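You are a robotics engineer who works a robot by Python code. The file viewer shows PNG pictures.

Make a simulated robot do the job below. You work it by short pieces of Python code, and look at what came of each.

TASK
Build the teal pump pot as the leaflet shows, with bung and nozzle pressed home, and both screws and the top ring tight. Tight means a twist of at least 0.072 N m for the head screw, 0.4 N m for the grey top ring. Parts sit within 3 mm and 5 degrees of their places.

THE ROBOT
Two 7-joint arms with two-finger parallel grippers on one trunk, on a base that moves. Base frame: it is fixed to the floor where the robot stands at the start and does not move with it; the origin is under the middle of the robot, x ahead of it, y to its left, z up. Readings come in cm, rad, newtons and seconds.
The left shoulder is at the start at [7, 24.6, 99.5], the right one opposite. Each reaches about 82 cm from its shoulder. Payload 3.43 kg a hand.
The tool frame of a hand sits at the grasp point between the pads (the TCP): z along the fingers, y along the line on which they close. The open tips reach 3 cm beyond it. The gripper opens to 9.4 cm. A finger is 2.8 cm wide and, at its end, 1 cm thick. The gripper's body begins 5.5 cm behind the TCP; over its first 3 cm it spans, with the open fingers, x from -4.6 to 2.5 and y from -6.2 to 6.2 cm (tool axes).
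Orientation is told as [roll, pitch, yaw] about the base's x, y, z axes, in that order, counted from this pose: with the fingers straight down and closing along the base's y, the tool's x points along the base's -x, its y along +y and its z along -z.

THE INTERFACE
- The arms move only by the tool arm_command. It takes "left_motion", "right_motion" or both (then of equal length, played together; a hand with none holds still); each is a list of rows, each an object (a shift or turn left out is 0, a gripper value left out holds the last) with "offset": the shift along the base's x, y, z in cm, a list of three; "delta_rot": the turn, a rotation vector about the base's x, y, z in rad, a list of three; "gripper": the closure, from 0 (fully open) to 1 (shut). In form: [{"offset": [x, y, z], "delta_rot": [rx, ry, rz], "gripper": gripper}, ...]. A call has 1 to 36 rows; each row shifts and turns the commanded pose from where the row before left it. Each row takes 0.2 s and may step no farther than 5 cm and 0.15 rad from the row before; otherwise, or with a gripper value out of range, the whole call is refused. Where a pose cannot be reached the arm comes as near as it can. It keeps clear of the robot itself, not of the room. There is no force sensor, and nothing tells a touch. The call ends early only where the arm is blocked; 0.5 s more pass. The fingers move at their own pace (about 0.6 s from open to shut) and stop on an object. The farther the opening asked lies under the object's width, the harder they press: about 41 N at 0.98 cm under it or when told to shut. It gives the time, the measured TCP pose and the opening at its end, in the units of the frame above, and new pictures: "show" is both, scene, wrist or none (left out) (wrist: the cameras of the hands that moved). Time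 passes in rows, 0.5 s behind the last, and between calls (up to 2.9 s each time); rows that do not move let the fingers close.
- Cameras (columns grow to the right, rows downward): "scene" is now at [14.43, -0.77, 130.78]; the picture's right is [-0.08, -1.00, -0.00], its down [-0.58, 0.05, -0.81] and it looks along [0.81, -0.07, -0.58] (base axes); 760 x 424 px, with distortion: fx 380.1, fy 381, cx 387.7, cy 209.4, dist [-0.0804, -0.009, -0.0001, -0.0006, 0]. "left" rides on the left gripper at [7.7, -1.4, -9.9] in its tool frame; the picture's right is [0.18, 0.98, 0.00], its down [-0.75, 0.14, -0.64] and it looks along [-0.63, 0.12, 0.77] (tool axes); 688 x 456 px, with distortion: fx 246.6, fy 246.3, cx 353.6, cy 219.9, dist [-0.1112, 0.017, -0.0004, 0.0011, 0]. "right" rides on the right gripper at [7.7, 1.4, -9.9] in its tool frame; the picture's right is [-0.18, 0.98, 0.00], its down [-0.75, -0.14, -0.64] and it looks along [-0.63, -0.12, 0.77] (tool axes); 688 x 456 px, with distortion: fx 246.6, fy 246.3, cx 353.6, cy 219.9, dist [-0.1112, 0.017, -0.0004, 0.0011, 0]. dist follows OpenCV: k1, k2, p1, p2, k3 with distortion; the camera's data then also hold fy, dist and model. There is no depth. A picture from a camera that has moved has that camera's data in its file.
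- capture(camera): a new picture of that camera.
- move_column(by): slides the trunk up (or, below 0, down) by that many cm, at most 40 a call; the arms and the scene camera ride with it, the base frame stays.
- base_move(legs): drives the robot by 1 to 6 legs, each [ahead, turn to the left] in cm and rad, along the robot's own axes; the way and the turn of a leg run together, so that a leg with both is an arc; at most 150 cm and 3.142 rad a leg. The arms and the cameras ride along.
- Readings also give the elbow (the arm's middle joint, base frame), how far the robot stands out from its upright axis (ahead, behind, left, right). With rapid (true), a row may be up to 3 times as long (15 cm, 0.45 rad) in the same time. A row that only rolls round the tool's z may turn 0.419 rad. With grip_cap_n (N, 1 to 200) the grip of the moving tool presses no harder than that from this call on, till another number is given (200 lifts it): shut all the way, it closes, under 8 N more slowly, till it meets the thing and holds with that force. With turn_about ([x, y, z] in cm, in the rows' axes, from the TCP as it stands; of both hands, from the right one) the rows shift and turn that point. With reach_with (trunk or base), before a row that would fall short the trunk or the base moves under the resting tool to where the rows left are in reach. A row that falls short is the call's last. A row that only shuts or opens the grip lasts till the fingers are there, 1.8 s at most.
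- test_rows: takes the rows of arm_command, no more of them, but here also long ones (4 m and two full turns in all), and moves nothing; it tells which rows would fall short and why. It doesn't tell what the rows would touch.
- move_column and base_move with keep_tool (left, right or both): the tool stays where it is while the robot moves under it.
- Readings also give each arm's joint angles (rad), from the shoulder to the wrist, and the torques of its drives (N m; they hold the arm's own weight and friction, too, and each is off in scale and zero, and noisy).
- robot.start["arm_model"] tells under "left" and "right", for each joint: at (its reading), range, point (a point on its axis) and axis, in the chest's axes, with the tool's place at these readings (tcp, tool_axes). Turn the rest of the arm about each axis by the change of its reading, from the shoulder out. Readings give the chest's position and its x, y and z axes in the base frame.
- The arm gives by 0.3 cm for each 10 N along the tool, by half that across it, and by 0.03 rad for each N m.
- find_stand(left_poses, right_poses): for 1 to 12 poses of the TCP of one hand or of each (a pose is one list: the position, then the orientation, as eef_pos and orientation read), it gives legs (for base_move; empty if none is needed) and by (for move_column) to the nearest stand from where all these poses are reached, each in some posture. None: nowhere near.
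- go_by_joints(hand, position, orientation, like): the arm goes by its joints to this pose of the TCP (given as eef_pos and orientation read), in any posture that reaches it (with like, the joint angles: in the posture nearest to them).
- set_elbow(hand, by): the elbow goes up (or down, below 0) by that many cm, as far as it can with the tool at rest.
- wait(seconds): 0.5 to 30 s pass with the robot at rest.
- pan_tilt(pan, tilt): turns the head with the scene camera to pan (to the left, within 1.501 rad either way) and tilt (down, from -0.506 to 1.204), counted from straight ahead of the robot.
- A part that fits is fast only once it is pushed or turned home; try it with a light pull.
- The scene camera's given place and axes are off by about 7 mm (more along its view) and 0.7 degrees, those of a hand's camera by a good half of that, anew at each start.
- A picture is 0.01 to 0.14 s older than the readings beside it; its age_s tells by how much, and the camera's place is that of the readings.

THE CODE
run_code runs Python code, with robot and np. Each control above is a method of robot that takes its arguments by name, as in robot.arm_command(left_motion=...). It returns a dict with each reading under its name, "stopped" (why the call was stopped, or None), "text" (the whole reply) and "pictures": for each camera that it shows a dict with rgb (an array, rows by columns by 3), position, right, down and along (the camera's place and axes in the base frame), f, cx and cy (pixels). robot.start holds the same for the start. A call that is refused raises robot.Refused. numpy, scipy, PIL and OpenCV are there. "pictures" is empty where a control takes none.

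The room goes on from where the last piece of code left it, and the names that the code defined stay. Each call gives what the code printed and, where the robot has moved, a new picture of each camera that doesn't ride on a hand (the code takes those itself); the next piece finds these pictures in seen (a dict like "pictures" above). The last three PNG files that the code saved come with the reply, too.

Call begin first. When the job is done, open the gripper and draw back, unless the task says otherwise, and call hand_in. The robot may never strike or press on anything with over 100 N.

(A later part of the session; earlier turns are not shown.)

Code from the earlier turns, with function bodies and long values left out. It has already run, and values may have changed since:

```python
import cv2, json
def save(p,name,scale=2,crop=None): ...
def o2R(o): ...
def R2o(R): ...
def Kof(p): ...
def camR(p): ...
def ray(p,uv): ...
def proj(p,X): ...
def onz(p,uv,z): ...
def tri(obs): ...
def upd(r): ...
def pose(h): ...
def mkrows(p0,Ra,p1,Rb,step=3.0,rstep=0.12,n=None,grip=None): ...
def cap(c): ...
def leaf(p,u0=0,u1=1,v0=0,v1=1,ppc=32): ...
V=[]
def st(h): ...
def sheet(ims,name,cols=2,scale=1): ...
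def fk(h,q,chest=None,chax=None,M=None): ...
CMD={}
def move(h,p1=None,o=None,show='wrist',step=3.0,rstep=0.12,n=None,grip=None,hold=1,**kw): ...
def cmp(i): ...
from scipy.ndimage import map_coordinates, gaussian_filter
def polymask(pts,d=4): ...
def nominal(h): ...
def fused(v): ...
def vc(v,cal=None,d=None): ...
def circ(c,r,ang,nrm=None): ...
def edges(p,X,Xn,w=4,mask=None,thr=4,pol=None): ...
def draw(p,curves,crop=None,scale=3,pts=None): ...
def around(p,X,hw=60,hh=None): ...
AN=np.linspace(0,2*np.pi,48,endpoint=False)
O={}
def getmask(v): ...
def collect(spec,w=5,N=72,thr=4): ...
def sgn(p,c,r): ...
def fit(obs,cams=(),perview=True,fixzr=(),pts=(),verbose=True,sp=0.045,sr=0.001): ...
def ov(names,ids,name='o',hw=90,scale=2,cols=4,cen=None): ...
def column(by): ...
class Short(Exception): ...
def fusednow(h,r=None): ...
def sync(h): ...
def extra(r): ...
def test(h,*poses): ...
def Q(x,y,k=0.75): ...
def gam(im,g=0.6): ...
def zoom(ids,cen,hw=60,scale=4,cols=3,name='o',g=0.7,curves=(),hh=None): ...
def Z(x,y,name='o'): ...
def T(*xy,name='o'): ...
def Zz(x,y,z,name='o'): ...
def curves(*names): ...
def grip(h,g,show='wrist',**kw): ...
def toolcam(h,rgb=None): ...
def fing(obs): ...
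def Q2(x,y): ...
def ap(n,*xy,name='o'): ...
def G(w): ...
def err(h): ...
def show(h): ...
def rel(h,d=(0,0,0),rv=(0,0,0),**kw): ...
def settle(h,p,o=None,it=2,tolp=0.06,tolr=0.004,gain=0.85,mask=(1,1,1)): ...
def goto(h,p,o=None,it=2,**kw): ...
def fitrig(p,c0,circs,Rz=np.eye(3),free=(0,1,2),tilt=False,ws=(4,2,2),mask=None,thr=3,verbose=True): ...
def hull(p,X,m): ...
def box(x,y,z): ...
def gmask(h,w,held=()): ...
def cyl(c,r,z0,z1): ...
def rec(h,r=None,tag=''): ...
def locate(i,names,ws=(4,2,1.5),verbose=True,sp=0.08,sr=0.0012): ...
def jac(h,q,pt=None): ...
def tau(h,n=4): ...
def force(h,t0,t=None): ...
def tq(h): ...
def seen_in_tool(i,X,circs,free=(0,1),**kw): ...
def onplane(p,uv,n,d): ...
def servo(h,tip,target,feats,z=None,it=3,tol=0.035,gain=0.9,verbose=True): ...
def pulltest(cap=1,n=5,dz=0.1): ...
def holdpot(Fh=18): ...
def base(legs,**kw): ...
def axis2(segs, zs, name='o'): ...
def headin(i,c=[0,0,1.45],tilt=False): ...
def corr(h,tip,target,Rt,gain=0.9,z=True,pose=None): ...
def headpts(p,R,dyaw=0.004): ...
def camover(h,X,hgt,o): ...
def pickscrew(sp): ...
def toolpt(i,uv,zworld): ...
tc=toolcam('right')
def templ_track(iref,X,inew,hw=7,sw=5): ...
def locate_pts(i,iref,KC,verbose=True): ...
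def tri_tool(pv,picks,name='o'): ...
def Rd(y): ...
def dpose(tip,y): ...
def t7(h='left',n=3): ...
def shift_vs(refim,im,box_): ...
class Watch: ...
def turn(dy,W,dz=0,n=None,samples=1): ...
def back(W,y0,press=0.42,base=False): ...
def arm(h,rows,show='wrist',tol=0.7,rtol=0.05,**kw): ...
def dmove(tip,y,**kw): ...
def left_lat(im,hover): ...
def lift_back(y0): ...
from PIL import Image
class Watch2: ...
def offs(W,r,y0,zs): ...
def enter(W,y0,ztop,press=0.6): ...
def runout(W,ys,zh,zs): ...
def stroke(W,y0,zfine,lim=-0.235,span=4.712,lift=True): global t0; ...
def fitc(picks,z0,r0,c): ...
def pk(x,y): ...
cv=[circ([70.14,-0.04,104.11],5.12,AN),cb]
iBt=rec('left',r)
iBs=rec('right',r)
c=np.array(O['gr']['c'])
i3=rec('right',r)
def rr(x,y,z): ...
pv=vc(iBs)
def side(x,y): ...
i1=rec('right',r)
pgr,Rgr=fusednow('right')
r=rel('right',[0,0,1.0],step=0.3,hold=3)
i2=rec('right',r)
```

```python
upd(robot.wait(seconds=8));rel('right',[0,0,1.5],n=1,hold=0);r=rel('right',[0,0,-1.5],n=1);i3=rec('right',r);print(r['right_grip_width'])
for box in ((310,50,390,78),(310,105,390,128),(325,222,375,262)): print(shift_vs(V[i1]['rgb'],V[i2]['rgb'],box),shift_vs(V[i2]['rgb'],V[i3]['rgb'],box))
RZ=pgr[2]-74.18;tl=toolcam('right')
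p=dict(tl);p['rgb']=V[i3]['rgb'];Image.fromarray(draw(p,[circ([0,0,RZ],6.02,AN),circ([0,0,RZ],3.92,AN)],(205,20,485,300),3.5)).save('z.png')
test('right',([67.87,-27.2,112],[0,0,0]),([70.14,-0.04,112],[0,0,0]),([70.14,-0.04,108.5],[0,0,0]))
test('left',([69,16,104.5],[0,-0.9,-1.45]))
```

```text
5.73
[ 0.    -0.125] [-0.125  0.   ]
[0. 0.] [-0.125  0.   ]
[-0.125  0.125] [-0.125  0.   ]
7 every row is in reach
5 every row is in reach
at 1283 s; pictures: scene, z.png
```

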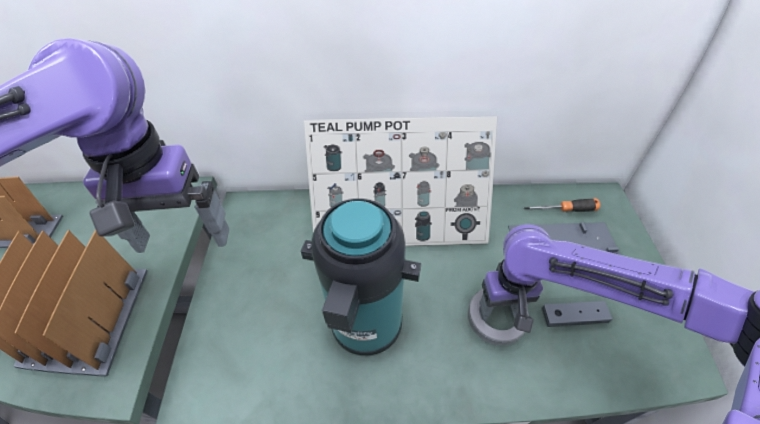

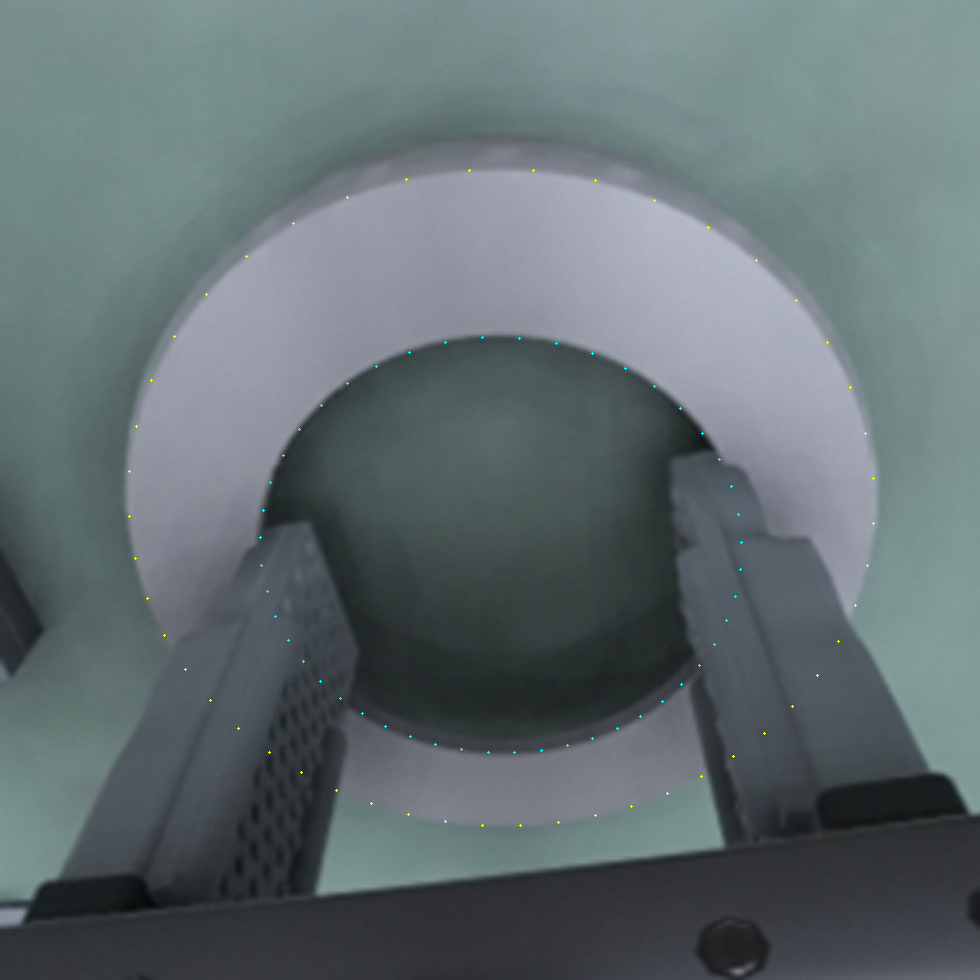

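```python
r=move('right',[67.87,-27.2,85],step=1.5);print(r['right_grip_width'])
r=move('right',[67.87,-25,112.5],step=2.0,hold=0)
r=move('right',[70.14,-0.04,112.5],step=2.0)
r=goto('right',[70.14,-0.04,110.6],[0,0,0],step=0.8);r=rel('right',n=1,hold=0);i1=rec('right',r);st('right')
r=move('left',[69,17,104.5],[0,-0.9,-1.45]);r=rel('left',n=1,hold=0);i2=rec('left',r)
pv=vc(i1);print(pv['tp'],R2o(pv['tR']));tc=lambda pv,z,r_:pv['tp']+circ([0,0,z],r_,AN)@pv['tR'].T
cv=[circ([70.14,-0.04,104.11],5.5,AN),tc(pv,RZ+2.03,6.25),circ([70.14,-0.04,105.65],3.48,AN),tc(pv,RZ,3.92)]
zoom([i1],[70.14,-0.04,107],hw=130,hh=130,scale=3.5,cols=1,curves=cv,g=0.8)
zoom([i2],[70.14,-0.04,105.5],hw=75,hh=42,scale=9,cols=1,curves=cv,g=0.8,name='o2')
```

```text
5.73
Traceback (most recent call last):
  File "code167", line 4, in <module>
    r=goto('right',[70.14,-0.04,110.6],[0,0,0],step=0.8);r=rel('right',n=1,hold=0);i1=rec('right',r);st('right')
                                                                                      ~~~^^^^^^^^^^^
  File "code37", line 20, in rec
    if h!='scene': V[i]['mask']=gmask(h,V[i]['w'],HELD[h])
                                ~~~~~^^^^^^^^^^^^^^^^^^^^^
  File "code37", line 10, in gmask
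    hull(p,box((-1.5,1.5),(sg*(w/2-.05),sg*(w/2+1.1)),(-5,3.05)),m)
           ~~~^^^^^^^^^^^^^^^^^^^^^^^^^^^^^^^^^^^^^^^^^^^^^^^^^^
TypeError: 'tuple' object is not callable
at 1296 s; pictures: scene
```

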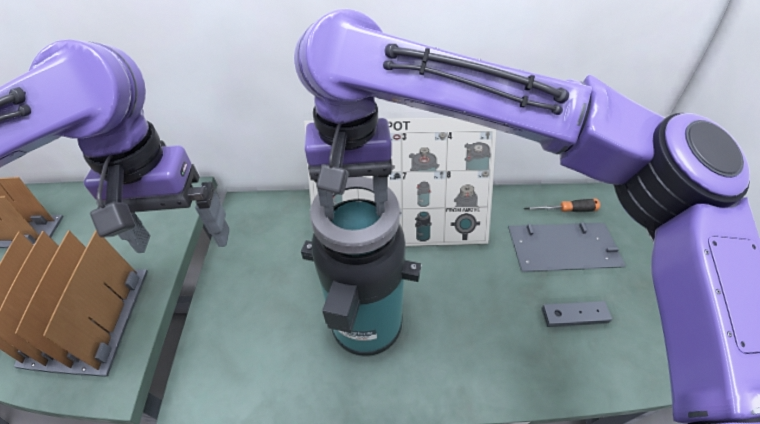

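```python
def box(xs,ys,zs): return np.array([[x,y,z] for x in xs for y in ys for z in zs],float)
r=rel('right',n=1,hold=0);i1=rec('right',r);st('right')
r=move('left',[69,17,104.5],[0,-0.9,-1.45]);r=rel('left',n=1,hold=0);i2=rec('left',r)
pv=vc(i1);print(pv['tp'],R2o(pv['tR']));tc=lambda pv,z,r_:pv['tp']+circ([0,0,z],r_,AN)@pv['tR'].T
cv=[circ([70.14,-0.04,104.11],5.5,AN),tc(pv,RZ+2.03,6.25),circ([70.14,-0.04,105.65],3.48,AN),tc(pv,RZ,3.92)]
zoom([i1],[70.14,-0.04,107],hw=130,hh=130,scale=3.5,cols=1,curves=cv,g=0.8)
zoom([i2],[70.14,-0.04,105.5],hw=75,hh=42,scale=9,cols=1,curves=cv,g=0.8,name='o2')
```

```text
right [70.12, 0.01, 110.6] [0.002, 0.002, 0.001] w 5.73 q [1.798, 0.3, 1.639, 1.522, -0.628, -2.122, 1.972] t 1298.7 [("right joints allow a turn about the tool's z of", [2.094, -5.411])]
[ 70.177   0.036 110.59 ] [0.001 0.001 0.001]
at 1302 s; pictures: scene, o.png, o2.png
```

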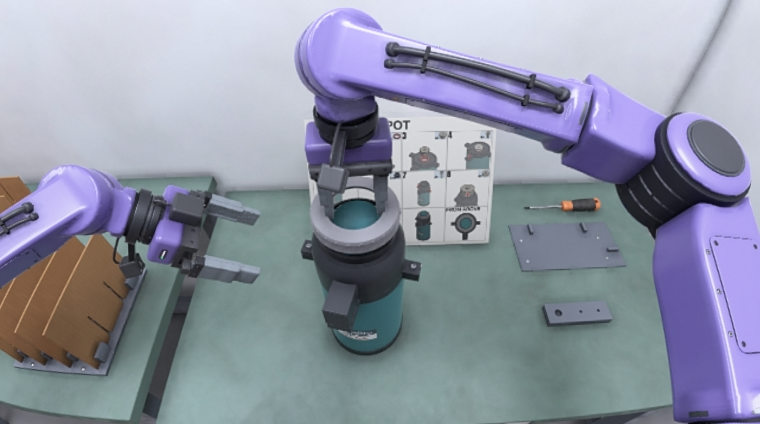

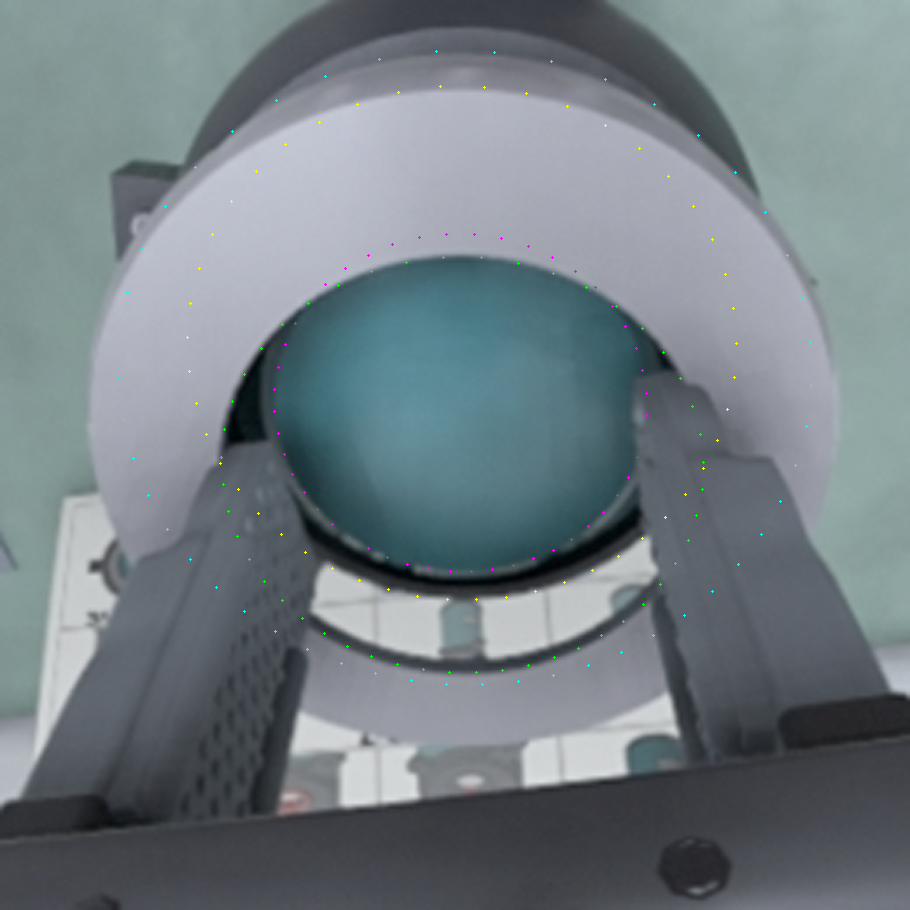

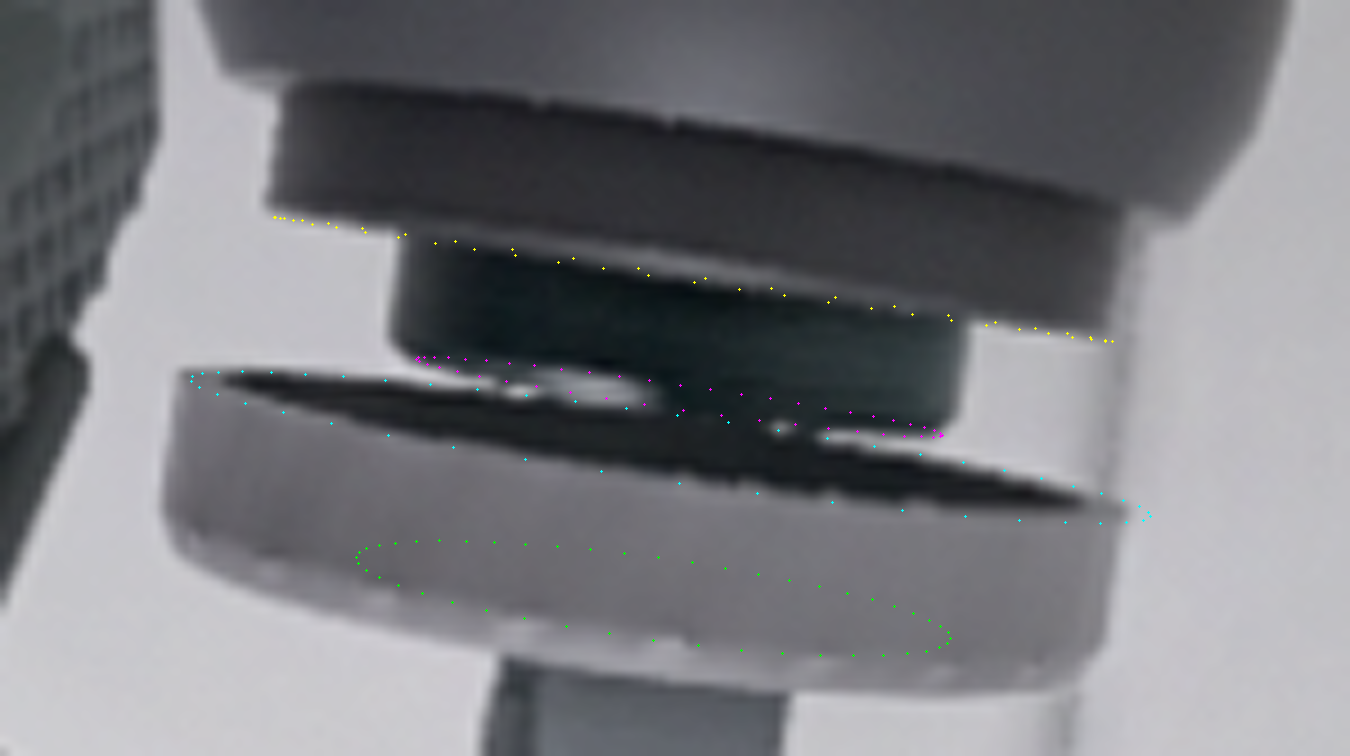

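```python
rel('right',[0.06,-0.07,-1.0],step=0.5);tb=tq('right')
r=rel('right',[0,0,-0.7],step=0.35);i1=rec('right',r);print(fusednow('right')[0],force('right',tb)[:3])
r=rel('left',n=1,hold=0);i2=rec('left',r)
pv=vc(i1);print(pv['tp'],R2o(pv['tR']))
cv=[circ([70.14,-0.04,104.11],5.5,AN),tc(pv,RZ+2.03,6.25),circ([70.14,-0.04,105.65],3.48,AN),tc(pv,RZ,3.92)]
zoom([i1],[70.14,-0.04,106],hw=130,hh=130,scale=3.5,cols=1,curves=cv,g=0.6)
zoom([i2],[70.14,-0.04,105.],hw=75,hh=42,scale=9,cols=1,curves=cv,g=0.8,name='o2')
```

```text
[ 70.11   -0.163 108.913] [-0.696 -0.493 -0.739]
[ 70.109  -0.163 108.912] [0.002 0.    0.001]
at 1307 s; pictures: scene, o.png, o2.png
```

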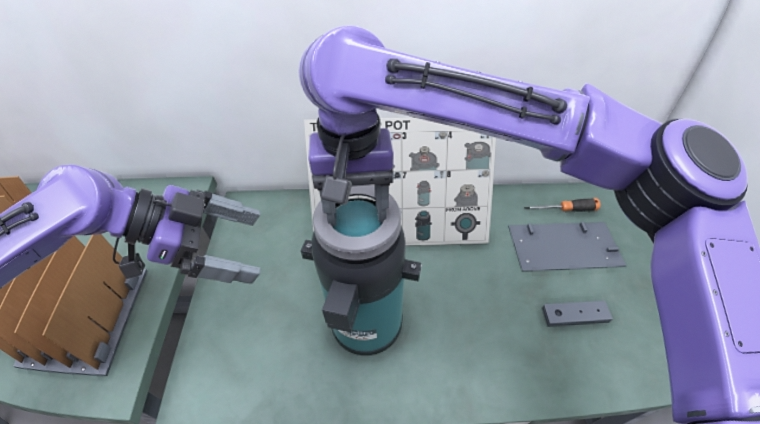

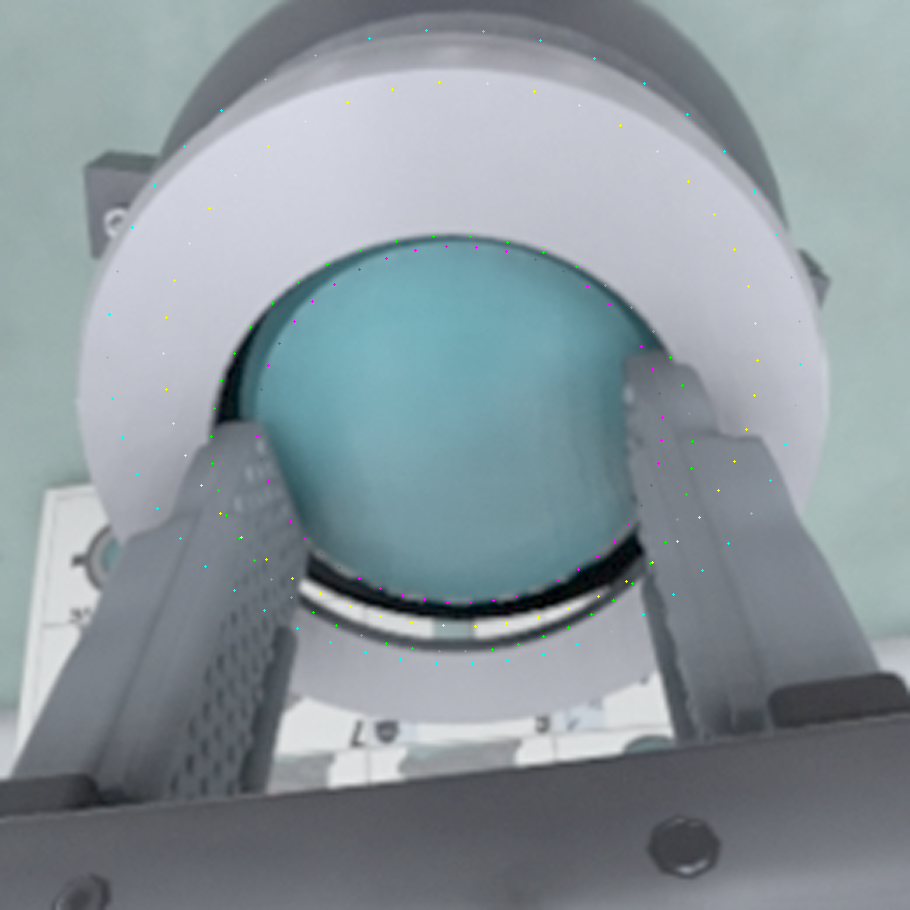

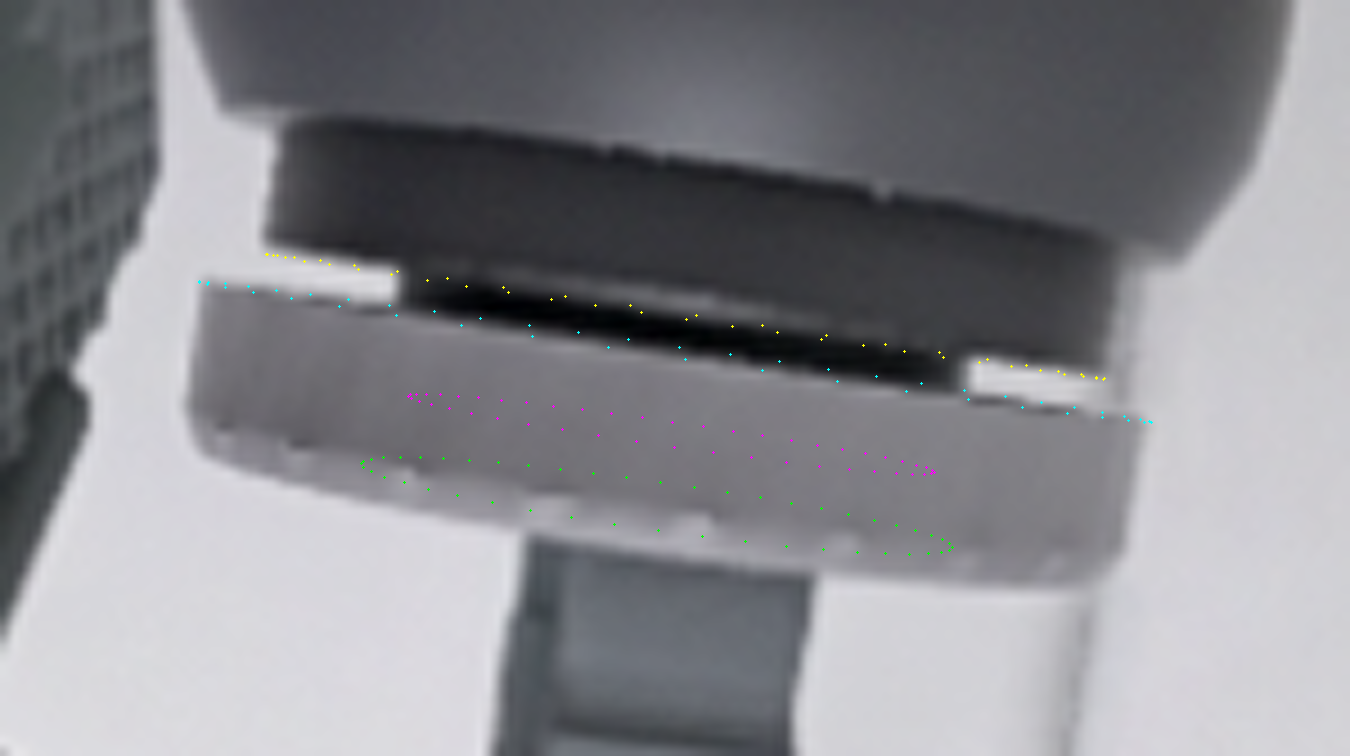

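```python
r=rel('right',[0.07,0.03,0]);tb=tq('right')
for k in range(5):
    r=rel('right',[0,0,-0.12]);F=force('right',tb);p=fusednow('right')[0];print(p,p-CMD['right'][0],F[:3])
    if F[2]>2.5: break
i1=rec('right',r);r=rel('left',n=1,hold=0);i2=rec('left',r)
pv=vc(i1)
cv=[circ([70.14,-0.04,104.11],5.5,AN),tc(pv,RZ+2.03,6.25),circ([70.14,-0.04,105.65],3.48,AN),tc(pv,RZ,3.92)]
zoom([i1],[70.14,-0.04,106],hw=130,hh=130,scale=3.5,cols=1,curves=cv,g=0.6)
zoom([i2],[70.14,-0.04,105.],hw=75,hh=42,scale=9,cols=1,curves=cv,g=0.8,name='o2')
```

```text
[ 70.204  -0.092 108.901] [-0.011  0.039 -0.109] [-0.31   0.384  0.381]
[ 70.178  -0.173 108.754] [-0.037 -0.041 -0.136] [1.179 3.383 0.862]
[ 70.204  -0.14  108.667] [-0.012 -0.008 -0.103] [0.331 0.752 0.436]
[ 70.148  -0.114 108.708] [-0.067  0.017  0.058] [4.92  4.416 5.11 ]
at 1312 s; pictures: scene, o.png, o2.png
```

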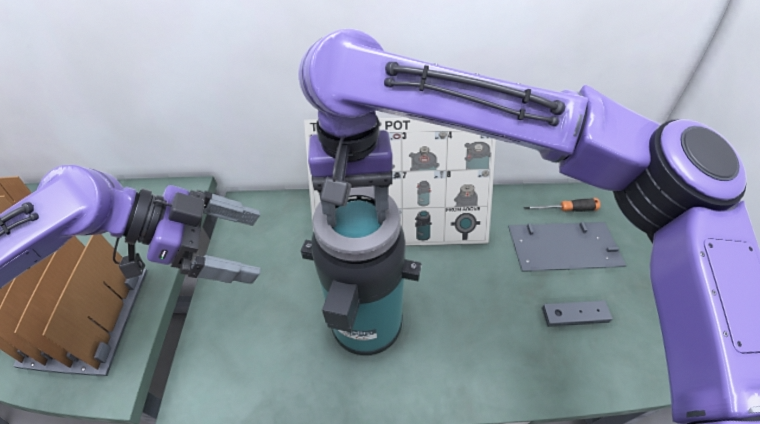

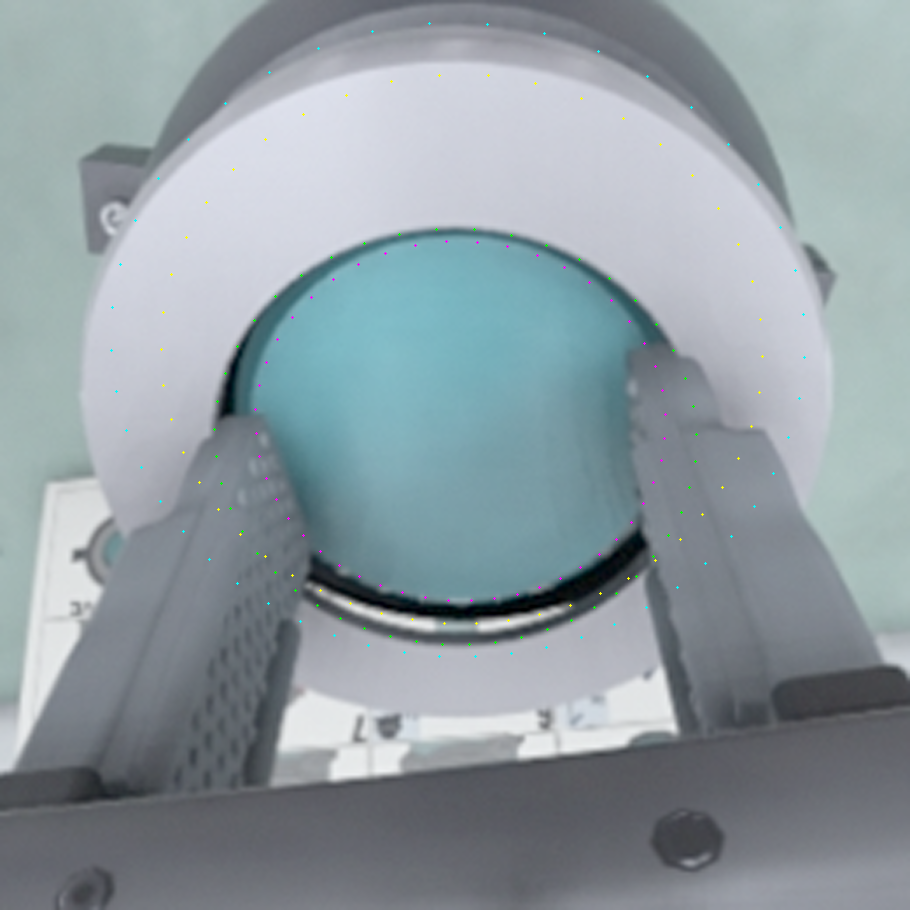

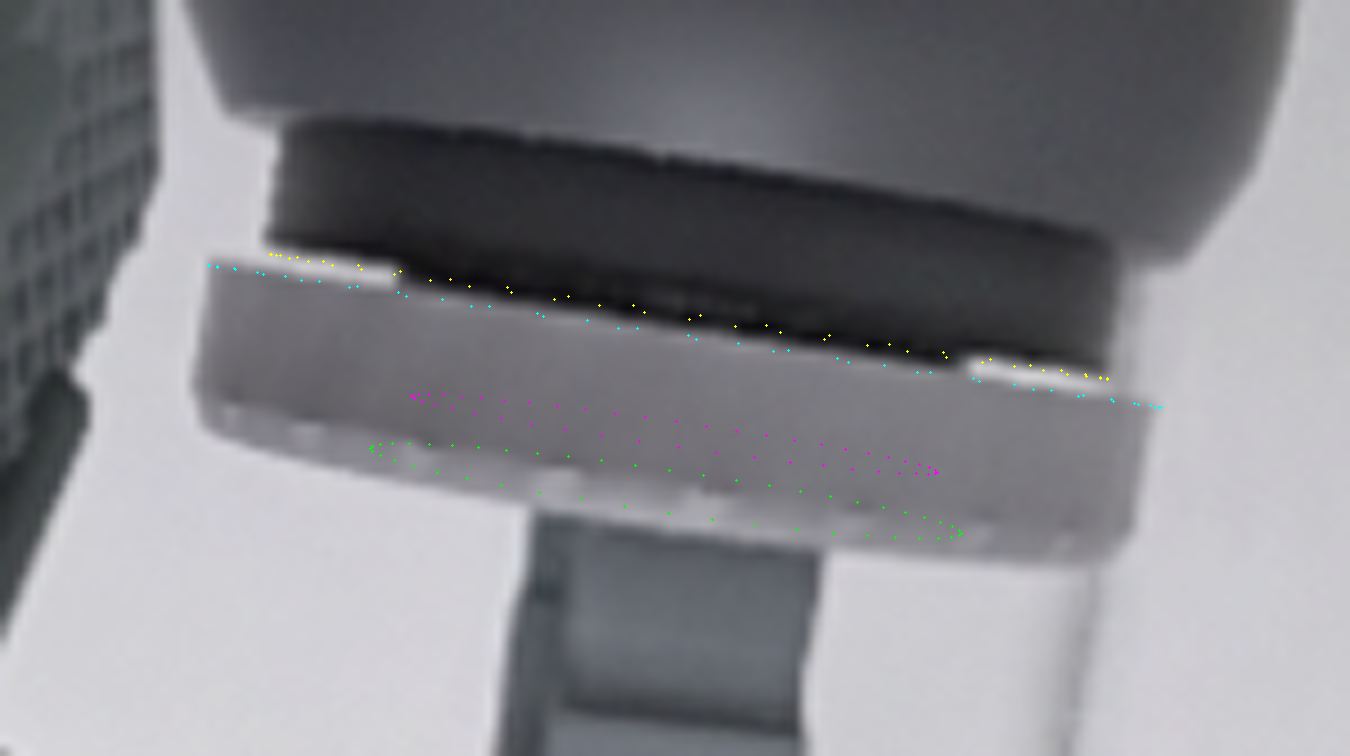

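```python
r=rel('right',[0.02,0.05,0.12])
r=arm('right',[{'gripper':G(5.8)},{'offset':[0,0,0]},{'offset':[0,0,0]},{'gripper':G(5.4)},{'offset':[0,0,0]},{'offset':[0,0,0]},{'gripper':G(4.9)},{'offset':[0,0,0]},{'offset':[0,0,0]}]);print(r['right_grip_width'])
r=rel('right',[0,0,2.0],step=0.7);i1=rec('right',r);r=rel('left',n=1,hold=0);i2=rec('left',r)
cv=[circ([70.14,-0.04,104.11],5.5,AN)]
zoom([i1],[70.14,-0.04,105.5],hw=130,hh=130,scale=3.5,cols=1,g=0.6)
zoom([i2],[70.14,-0.04,105.],hw=75,hh=42,scale=9,cols=1,curves=cv,g=0.8,name='o2')
```

```text
4.88
at 1318 s; pictures: scene, o.png, o2.png
```

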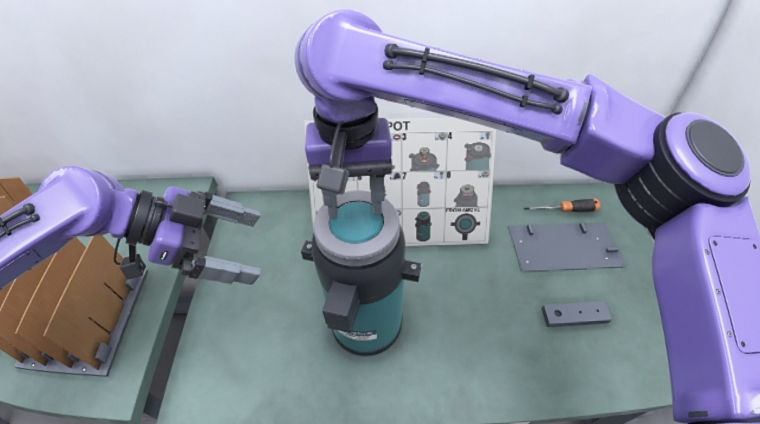

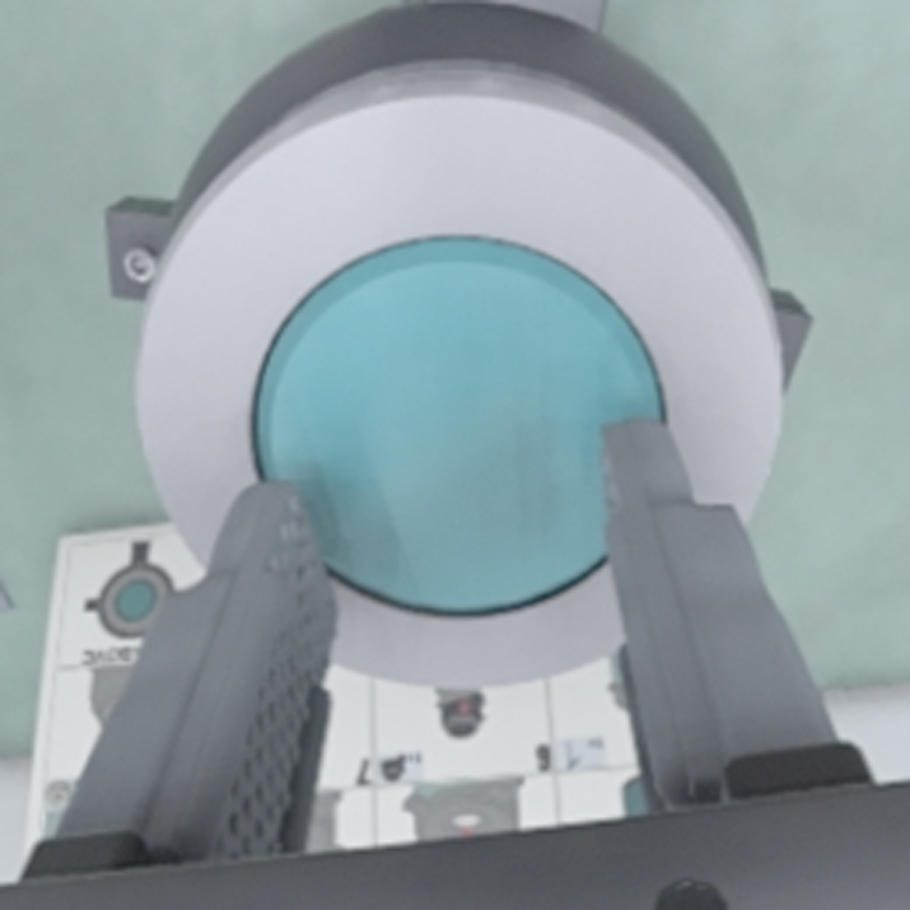

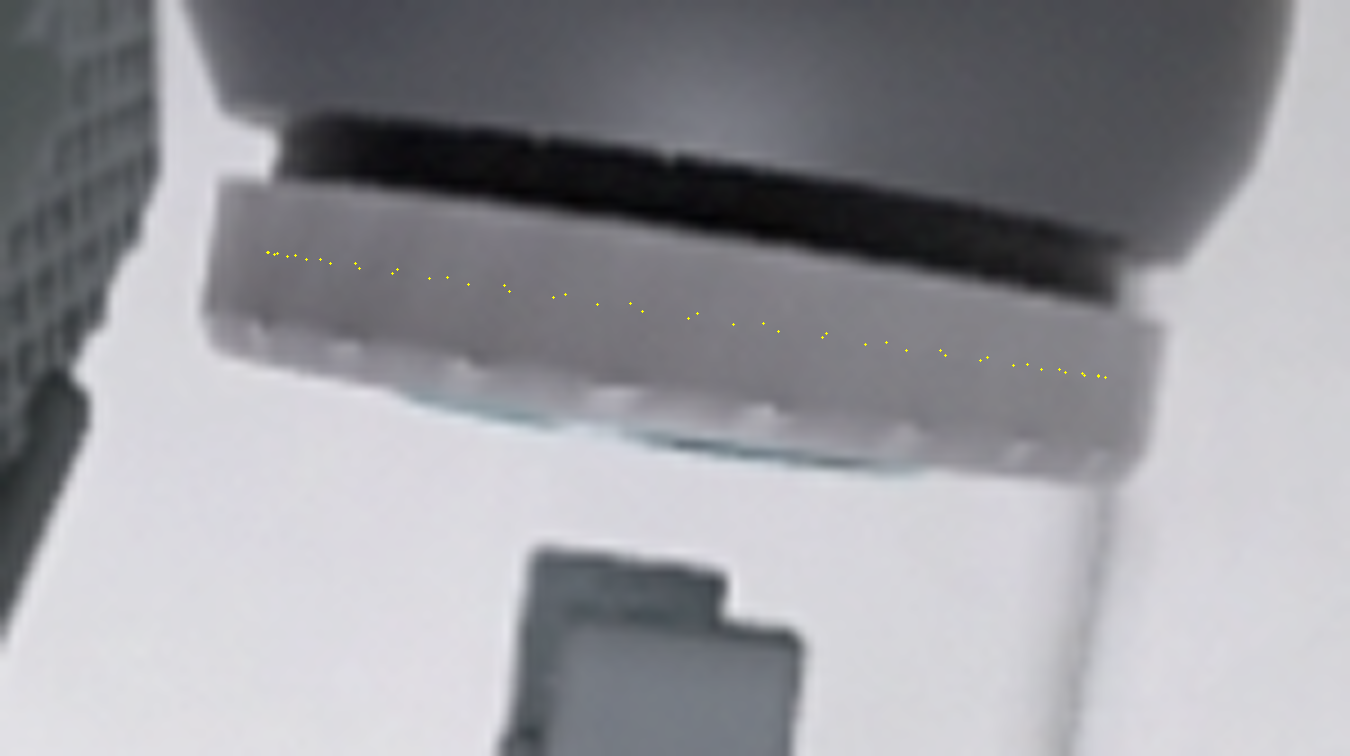

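```python
PC=np.array([70.14,-0.04]);pW=vc(i2);iRW=i2
ue=proj(pW,[72.91,8.2,95.6]);EB=(int(ue[0])-22,int(ue[1])-20,int(ue[0])+22,int(ue[1])+20)
def ringz(im):
    a0=np.arctan2(*(pW['position'][:2]-PC)[::-1]);an=a0+np.linspace(-0.45,0.45,40);zs=np.arange(101.6,106.5,0.01)
    sh=shift_vs(pW['rgb'],im,EB)
    X=np.stack(np.broadcast_arrays(PC[0]+6.25*np.cos(an)[None],PC[1]+6.25*np.sin(an)[None],zs[:,None]),-1)
    u=proj(pW,X.reshape(-1,3));I=map_coordinates(im.astype(float).mean(2),[u[:,1],u[:,0]],order=3).reshape(len(zs),-1).mean(1)
    g=gaussian_filter(I,4,order=1);m=(zs>102.2)&(zs<103.7);m2=zs>104.2
    return zs[m][g[m].argmax()],zs[m][g[m].argmin()],zs[m2][g[m2].argmax()],sh
print(ringz(pW['rgb']),EB);Image.fromarray(draw(pW,[],(EB[0]-120,EB[1]-20,EB[2]+120,EB[3]+150),3)).save('z.png')
RC=np.array([70.17,-0.06])
move('right',[*RC,111.0],[0,0,2.1],rstep=0.14,grip=G(9.0),hold=0);r=goto('right',[*RC,109.2],[0,0,4.2],rstep=0.14);st('right')
print(CMD['right'][0],fusednow('right')[0]);Image.fromarray(cap('right')['rgb']).save('r.png')
```

```text
(np.float64(103.29000000000086), np.float64(102.51000000000046), np.float64(105.54000000000201), array([0., 0.])) (364, 104, 408, 144)
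right [70.3, -0.12, 109.23] [-0.003, 0.002, -2.08] w 9.02 q [1.534, 0.265, 1.908, 1.543, -0.682, -2.431, -2.005] t 1325.5 [("right joints allow a turn about the tool's z of", [6.283, -1.222])]
[ 70.078  -0.124 109.467] [ 70.195  -0.109 109.203]
at 1326 s; pictures: scene, z.png, r.png
```

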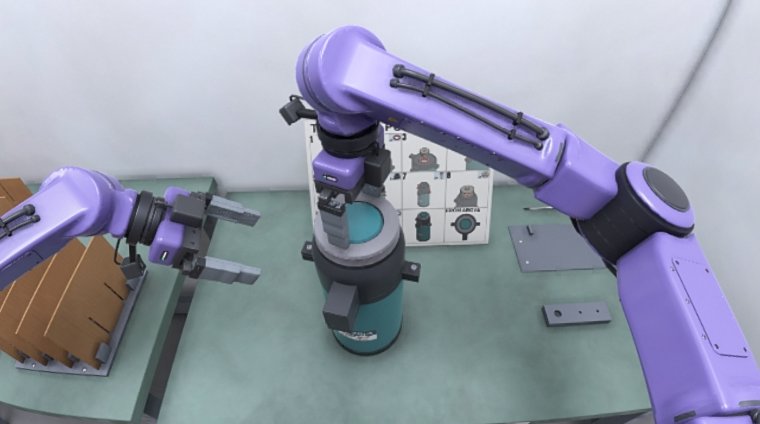

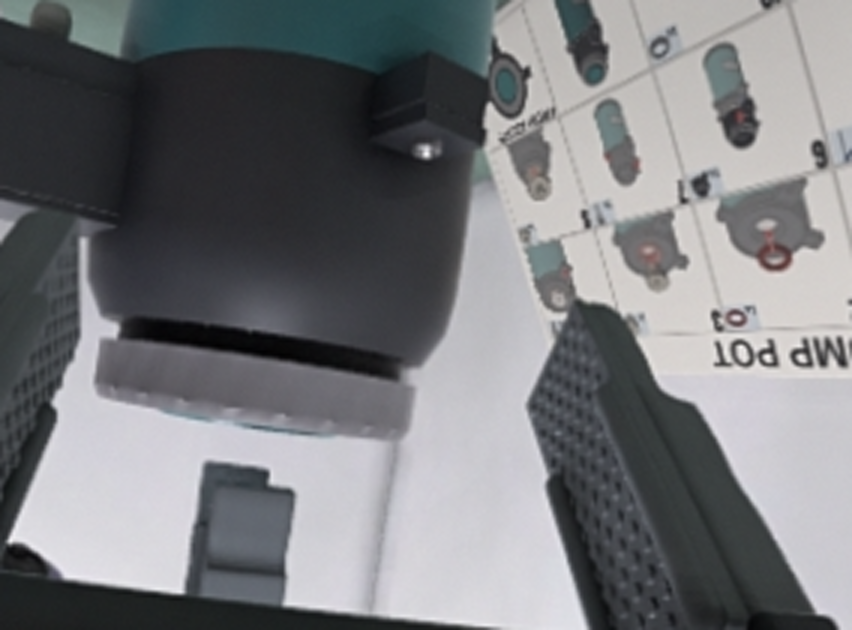

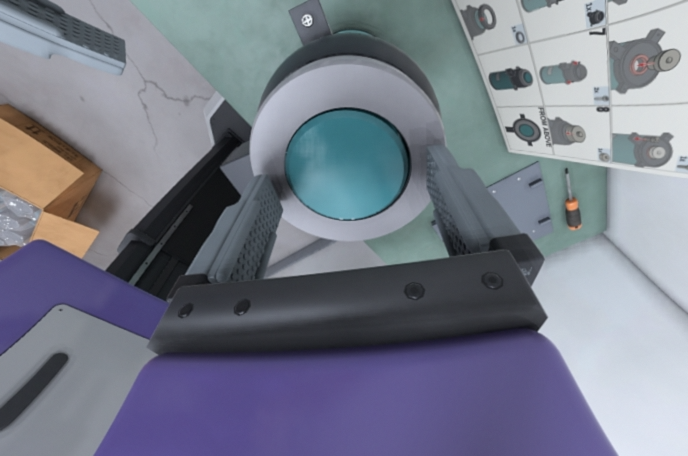

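```python
YS=4.2-0.5236*np.arange(10);B0={}
RCc=CMD['right'][0].copy()
for y in YS[1:]:
    r=move('right',RCc,[0,0,y],rstep=0.135,hold=0);B0[round(y,2)]=tq('right');print(round(y,2),tq('right')[6],r['right_joint angles'][6],fusednow('right')[0])
def rback():
    move('right',None,[0,0,(R2o(CMD['right'][1])[2]+1)%(2*np.pi)-1+0.0],n=1,hold=0)
    y=(R2o(CMD['right'][1])[2]+1)%(2*np.pi)-1
    for yy in np.linspace(y,4.2,3)[1:]: move('right',None,[0,0,yy],rstep=0.14,hold=0)
rback()
RL=[]
def rlog(y,r,tb):
    t=tq('right');im=cap('left')['rgb'];zb,zs,zt,sh=ringz(im);p=fusednow('right')[0];F=force('right',tb)
    RL.append((y,zb,t[6],F[2],im))
    print('yaw %.2f ring %.2f sh %.2f top %.2f ear px'%(y,zb,zs,zt),sh,'| tcp',np.round(p,2),'dz %.2f t7 %.2f F'%((p-CMD['right'][0])[2],t[6]),np.round(F[:3],1));return t[6],zb,F[2]
goto('right',[*RC,108.7],[0,0,4.2],step=0.4);tb=tq('right')
for k in range(6):
    r=rel('right',[0,0,-0.25],tol=2.5);t,zb,F=rlog(4.2,r,tb)
    if F>9: break
```

```text
3.68 -0.15 -1.59 [ 70.108  -0.099 109.168]
3.15 -0.13 -1.161 [ 70.144  -0.085 109.291]
2.63 -0.16 -0.714 [ 70.245  -0.101 109.201]
2.11 -0.16 -0.278 [ 70.185  -0.01  109.231]
1.58 -0.13 0.168 [ 70.191  -0.123 109.172]
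1.06 -0.13 0.6 [ 70.218  -0.096 109.178]
0.53 -0.18 1.037 [ 70.185  -0.096 109.262]
0.01 -0.15 1.443 [ 70.162  -0.062 109.238]
-0.51 -0.07 1.869 [ 70.182   0.01  109.225]
yaw 4.20 ring 103.27 sh 102.49 top 105.52 ear px [-0.625 -0.625] | tcp [ 70.19   0.01 108.5 ] dz -0.22 t7 -0.25 F [1.6 2.8 3.4]
yaw 4.20 ring 103.26 sh 102.49 top 105.52 ear px [-0.5  -0.75] | tcp [ 70.21  -0.04 108.44] dz -0.03 t7 -0.17 F [0.8 1.7 4.9]
yaw 4.20 ring 103.25 sh 102.47 top 105.51 ear px [-0.25  -0.875] | tcp [ 70.18  -0.04 108.41] dz 0.19 t7 -0.20 F [ 1.1 -0.   9.1]
at 1349 s; pictures: scene
```

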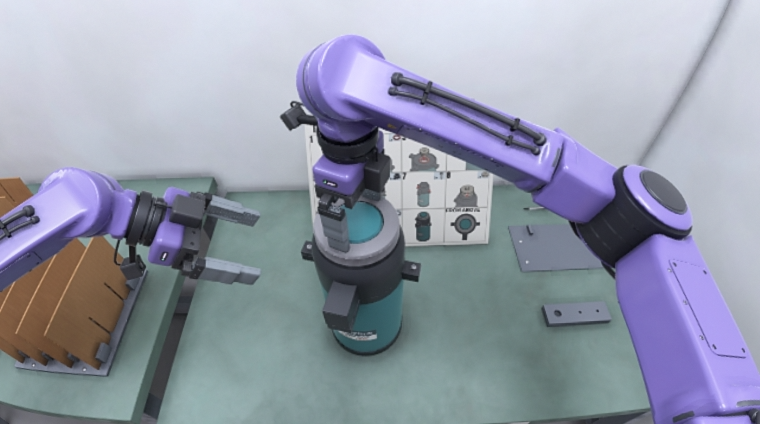

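```python
def rturn(y,dz=0,rstep=0.135):
    r=move('right',CMD['right'][0]+[0,0,dz],[0,0,y],rstep=rstep,hold=0,tol=2.5,rtol=0.1)
    k=min(B0,key=lambda q:abs(q-y));return rlog(y,r,B0[k])
dz=-0.1
for y in YS[1:]:
    t,zb,F=rturn(y,dz);dz=np.clip((F-11)/21*0.6,-0.25,0.2)-0.02
    if t>0.15 or abs(ringz(RL[-1][4])[3][0])>3: break
def rpic(im): p=dict(pW);p['rgb']=im;return draw(p,[],(EB[0]-110,EB[1]-5,EB[2]+20,EB[3]+110),3.5)
Image.fromarray(np.hstack([rpic(RL[2][4]),rpic(RL[-1][4])])).save('z.png')
```

```text
yaw 3.68 ring 103.20 sh 102.47 top 104.89 ear px [-0.25  -1.125] | tcp [ 70.15  -0.04 108.29] dz 0.17 t7 -0.09 F [ 3.3  0.7 11.1]
yaw 3.15 ring 103.16 sh 102.46 top 105.45 ear px [-0.375 -1.125] | tcp [ 70.14   0.02 108.27] dz 0.16 t7 -0.07 F [3.7 3.6 8. ]
yaw 2.63 ring 103.14 sh 102.48 top 104.83 ear px [-0.25  -0.875] | tcp [ 70.13  -0.06 108.19] dz 0.19 t7 -0.02 F [ 2.5  0.1 11. ]
yaw 2.11 ring 103.08 sh 102.44 top 105.45 ear px [-0.125 -1.125] | tcp [ 70.19  -0.12 108.22] dz 0.24 t7 -0.10 F [ 3.6 -0.1 11.3]
yaw 1.58 ring 103.07 sh 102.47 top 105.47 ear px [-0.625 -0.875] | tcp [ 70.12  -0.01 108.18] dz 0.22 t7 -0.07 F [4.3 1.9 8.2]
yaw 1.06 ring 103.02 sh 102.46 top 105.47 ear px [-0.375 -1.   ] | tcp [ 70.18  -0.04 108.15] dz 0.28 t7 0.00 F [ 2.3  0.1 10.6]
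yaw 0.53 ring 102.99 sh 102.46 top 104.67 ear px [-0.375 -1.   ] | tcp [ 70.19  -0.08 108.12] dz 0.28 t7 -0.03 F [ 1.7  0.  10.8]
yaw 0.01 ring 102.95 sh 102.45 top 105.24 ear px [-0.25  -1.125] | tcp [ 70.11   0.   108.02] dz 0.21 t7 -0.06 F [ 2.3  0.  10.1]
yaw -0.51 ring 102.91 sh 102.45 top 105.22 ear px [-0.5   -1.125] | tcp [ 70.16   0.   108.02] dz 0.26 t7 0.03 F [ 2.  -0.3  9.9]
at 1360 s; pictures: scene, z.png
```

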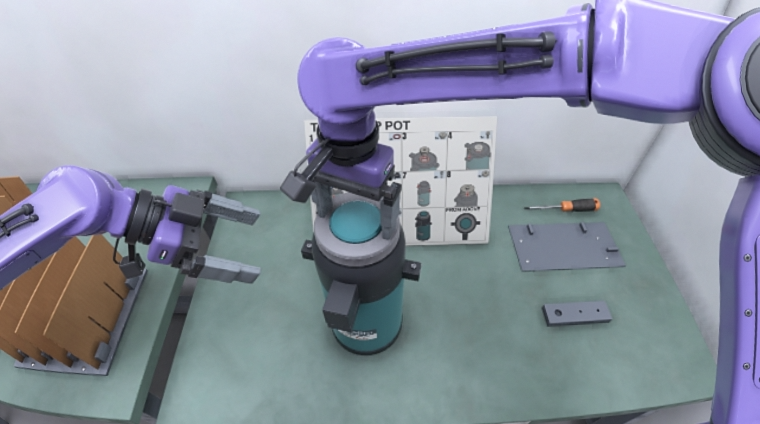

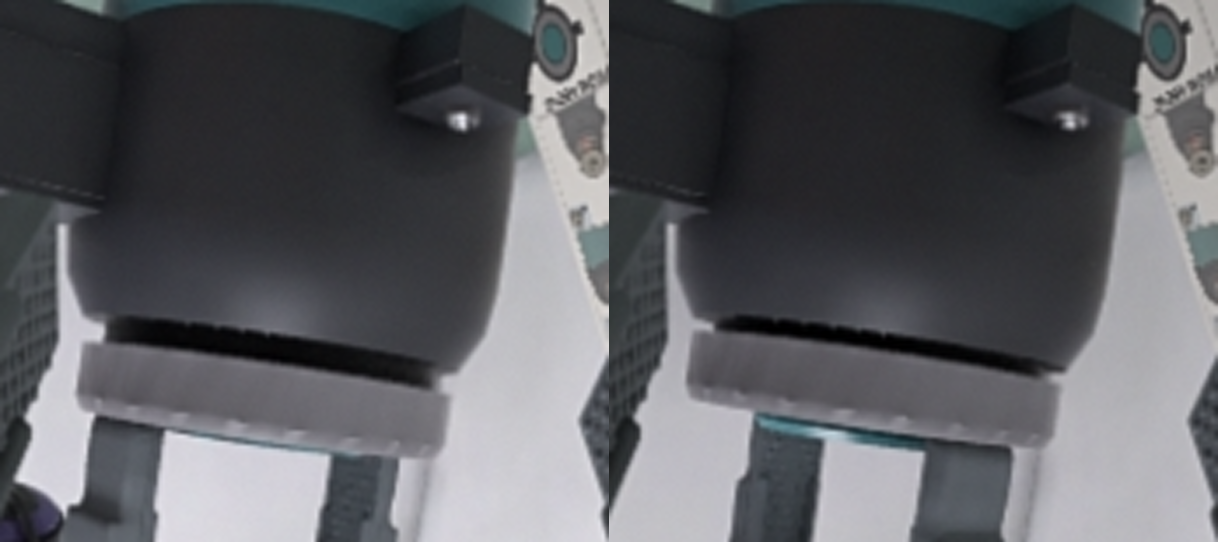

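```python
def rstart(Ft=9):
    zt=fusednow('right')[0][2]
    rel('right',[0,0,0.7],step=0.35,hold=0,tol=2.5);rel('right',[0,0,1.0],step=0.5,hold=0);rback()
    goto('right',[*RC,zt+0.4],[0,0,4.2],step=0.4);tb=tq('right');B0[4.2]=tb
    for k in range(8):
        r=rel('right',[0,0,-0.25],tol=2.5);t,zb,F=rlog(4.2,r,tb)
        if F>Ft: break
rstart()
dz=-0.05
for y in YS[1:]:
    t,zb,F=rturn(y,dz);dz=np.clip((F-11)/21*0.6,-0.25,0.2)-0.03
    if t>0.12 or abs(ringz(RL[-1][4])[3][0])>3: break
Image.fromarray(np.hstack([rpic(RL[2][4]),rpic(RL[-1][4])])).save('z.png')
```

```text
yaw 4.20 ring 102.95 sh 102.49 top 105.50 ear px [-1. -1.] | tcp [ 70.18  -0.05 108.18] dz -0.30 t7 -0.16 F [2.1 3.3 1.8]
yaw 4.20 ring 102.95 sh 102.49 top 105.50 ear px [-1. -1.] | tcp [ 70.2   -0.03 108.  ] dz -0.23 t7 -0.21 F [1.4 1.3 3.6]
yaw 4.20 ring 102.92 sh 102.45 top 105.47 ear px [-0.375 -1.125] | tcp [ 70.17  -0.02 108.03] dz 0.04 t7 -0.15 F [1.9 1.4 9.4]
yaw 3.68 ring 102.89 sh 102.46 top 105.22 ear px [-0.25  -1.125] | tcp [ 70.13   0.01 107.98] dz 0.04 t7 0.01 F [ 3.4 -1.1  9.9]
yaw 3.15 ring 102.84 sh 102.44 top 105.19 ear px [-0.375 -1.125] | tcp [ 70.08  -0.05 107.98] dz 0.11 t7 -0.09 F [ 3.6  2.8 10.3]
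yaw 2.63 ring 102.83 sh 102.47 top 105.22 ear px [-0.25 -1.  ] | tcp [ 70.11  -0.05 107.91] dz 0.09 t7 -0.04 F [3.1 2.8 9. ]
yaw 2.11 ring 102.79 sh 102.46 top 105.47 ear px [-0.375 -1.   ] | tcp [ 70.11  -0.02 107.89] dz 0.16 t7 -0.03 F [3.6 1.  8.3]
yaw 1.58 ring 102.77 sh 102.48 top 105.47 ear px [-0.25 -0.75] | tcp [ 70.12  -0.02 107.83] dz 0.20 t7 -0.03 F [ 1.5  0.9 11.4]
yaw 1.06 ring 102.71 sh 102.45 top 105.46 ear px [-0.25 -1.  ] | tcp [ 70.11   0.   107.82] dz 0.22 t7 -0.09 F [ 1.6 -0.4 11.4]
yaw 0.53 ring 102.70 sh 102.46 top 105.21 ear px [-0.625 -1.   ] | tcp [ 70.15  -0.11 107.8 ] dz 0.21 t7 -0.03 F [3.3 2.2 8.9]
yaw 0.01 ring 102.64 sh 102.42 top 105.19 ear px [-0.125 -1.25 ] | tcp [ 70.1   -0.04 107.77] dz 0.27 t7 -0.06 F [ 4.2  0.6 10.8]
yaw -0.51 ring 102.59 sh 102.40 top 105.19 ear px [-0.125 -1.5  ] | tcp [ 70.12  -0.08 107.71] dz 0.25 t7 -0.06 F [ 4.   1.6 11. ]
at 1385 s; pictures: scene, z.png
```

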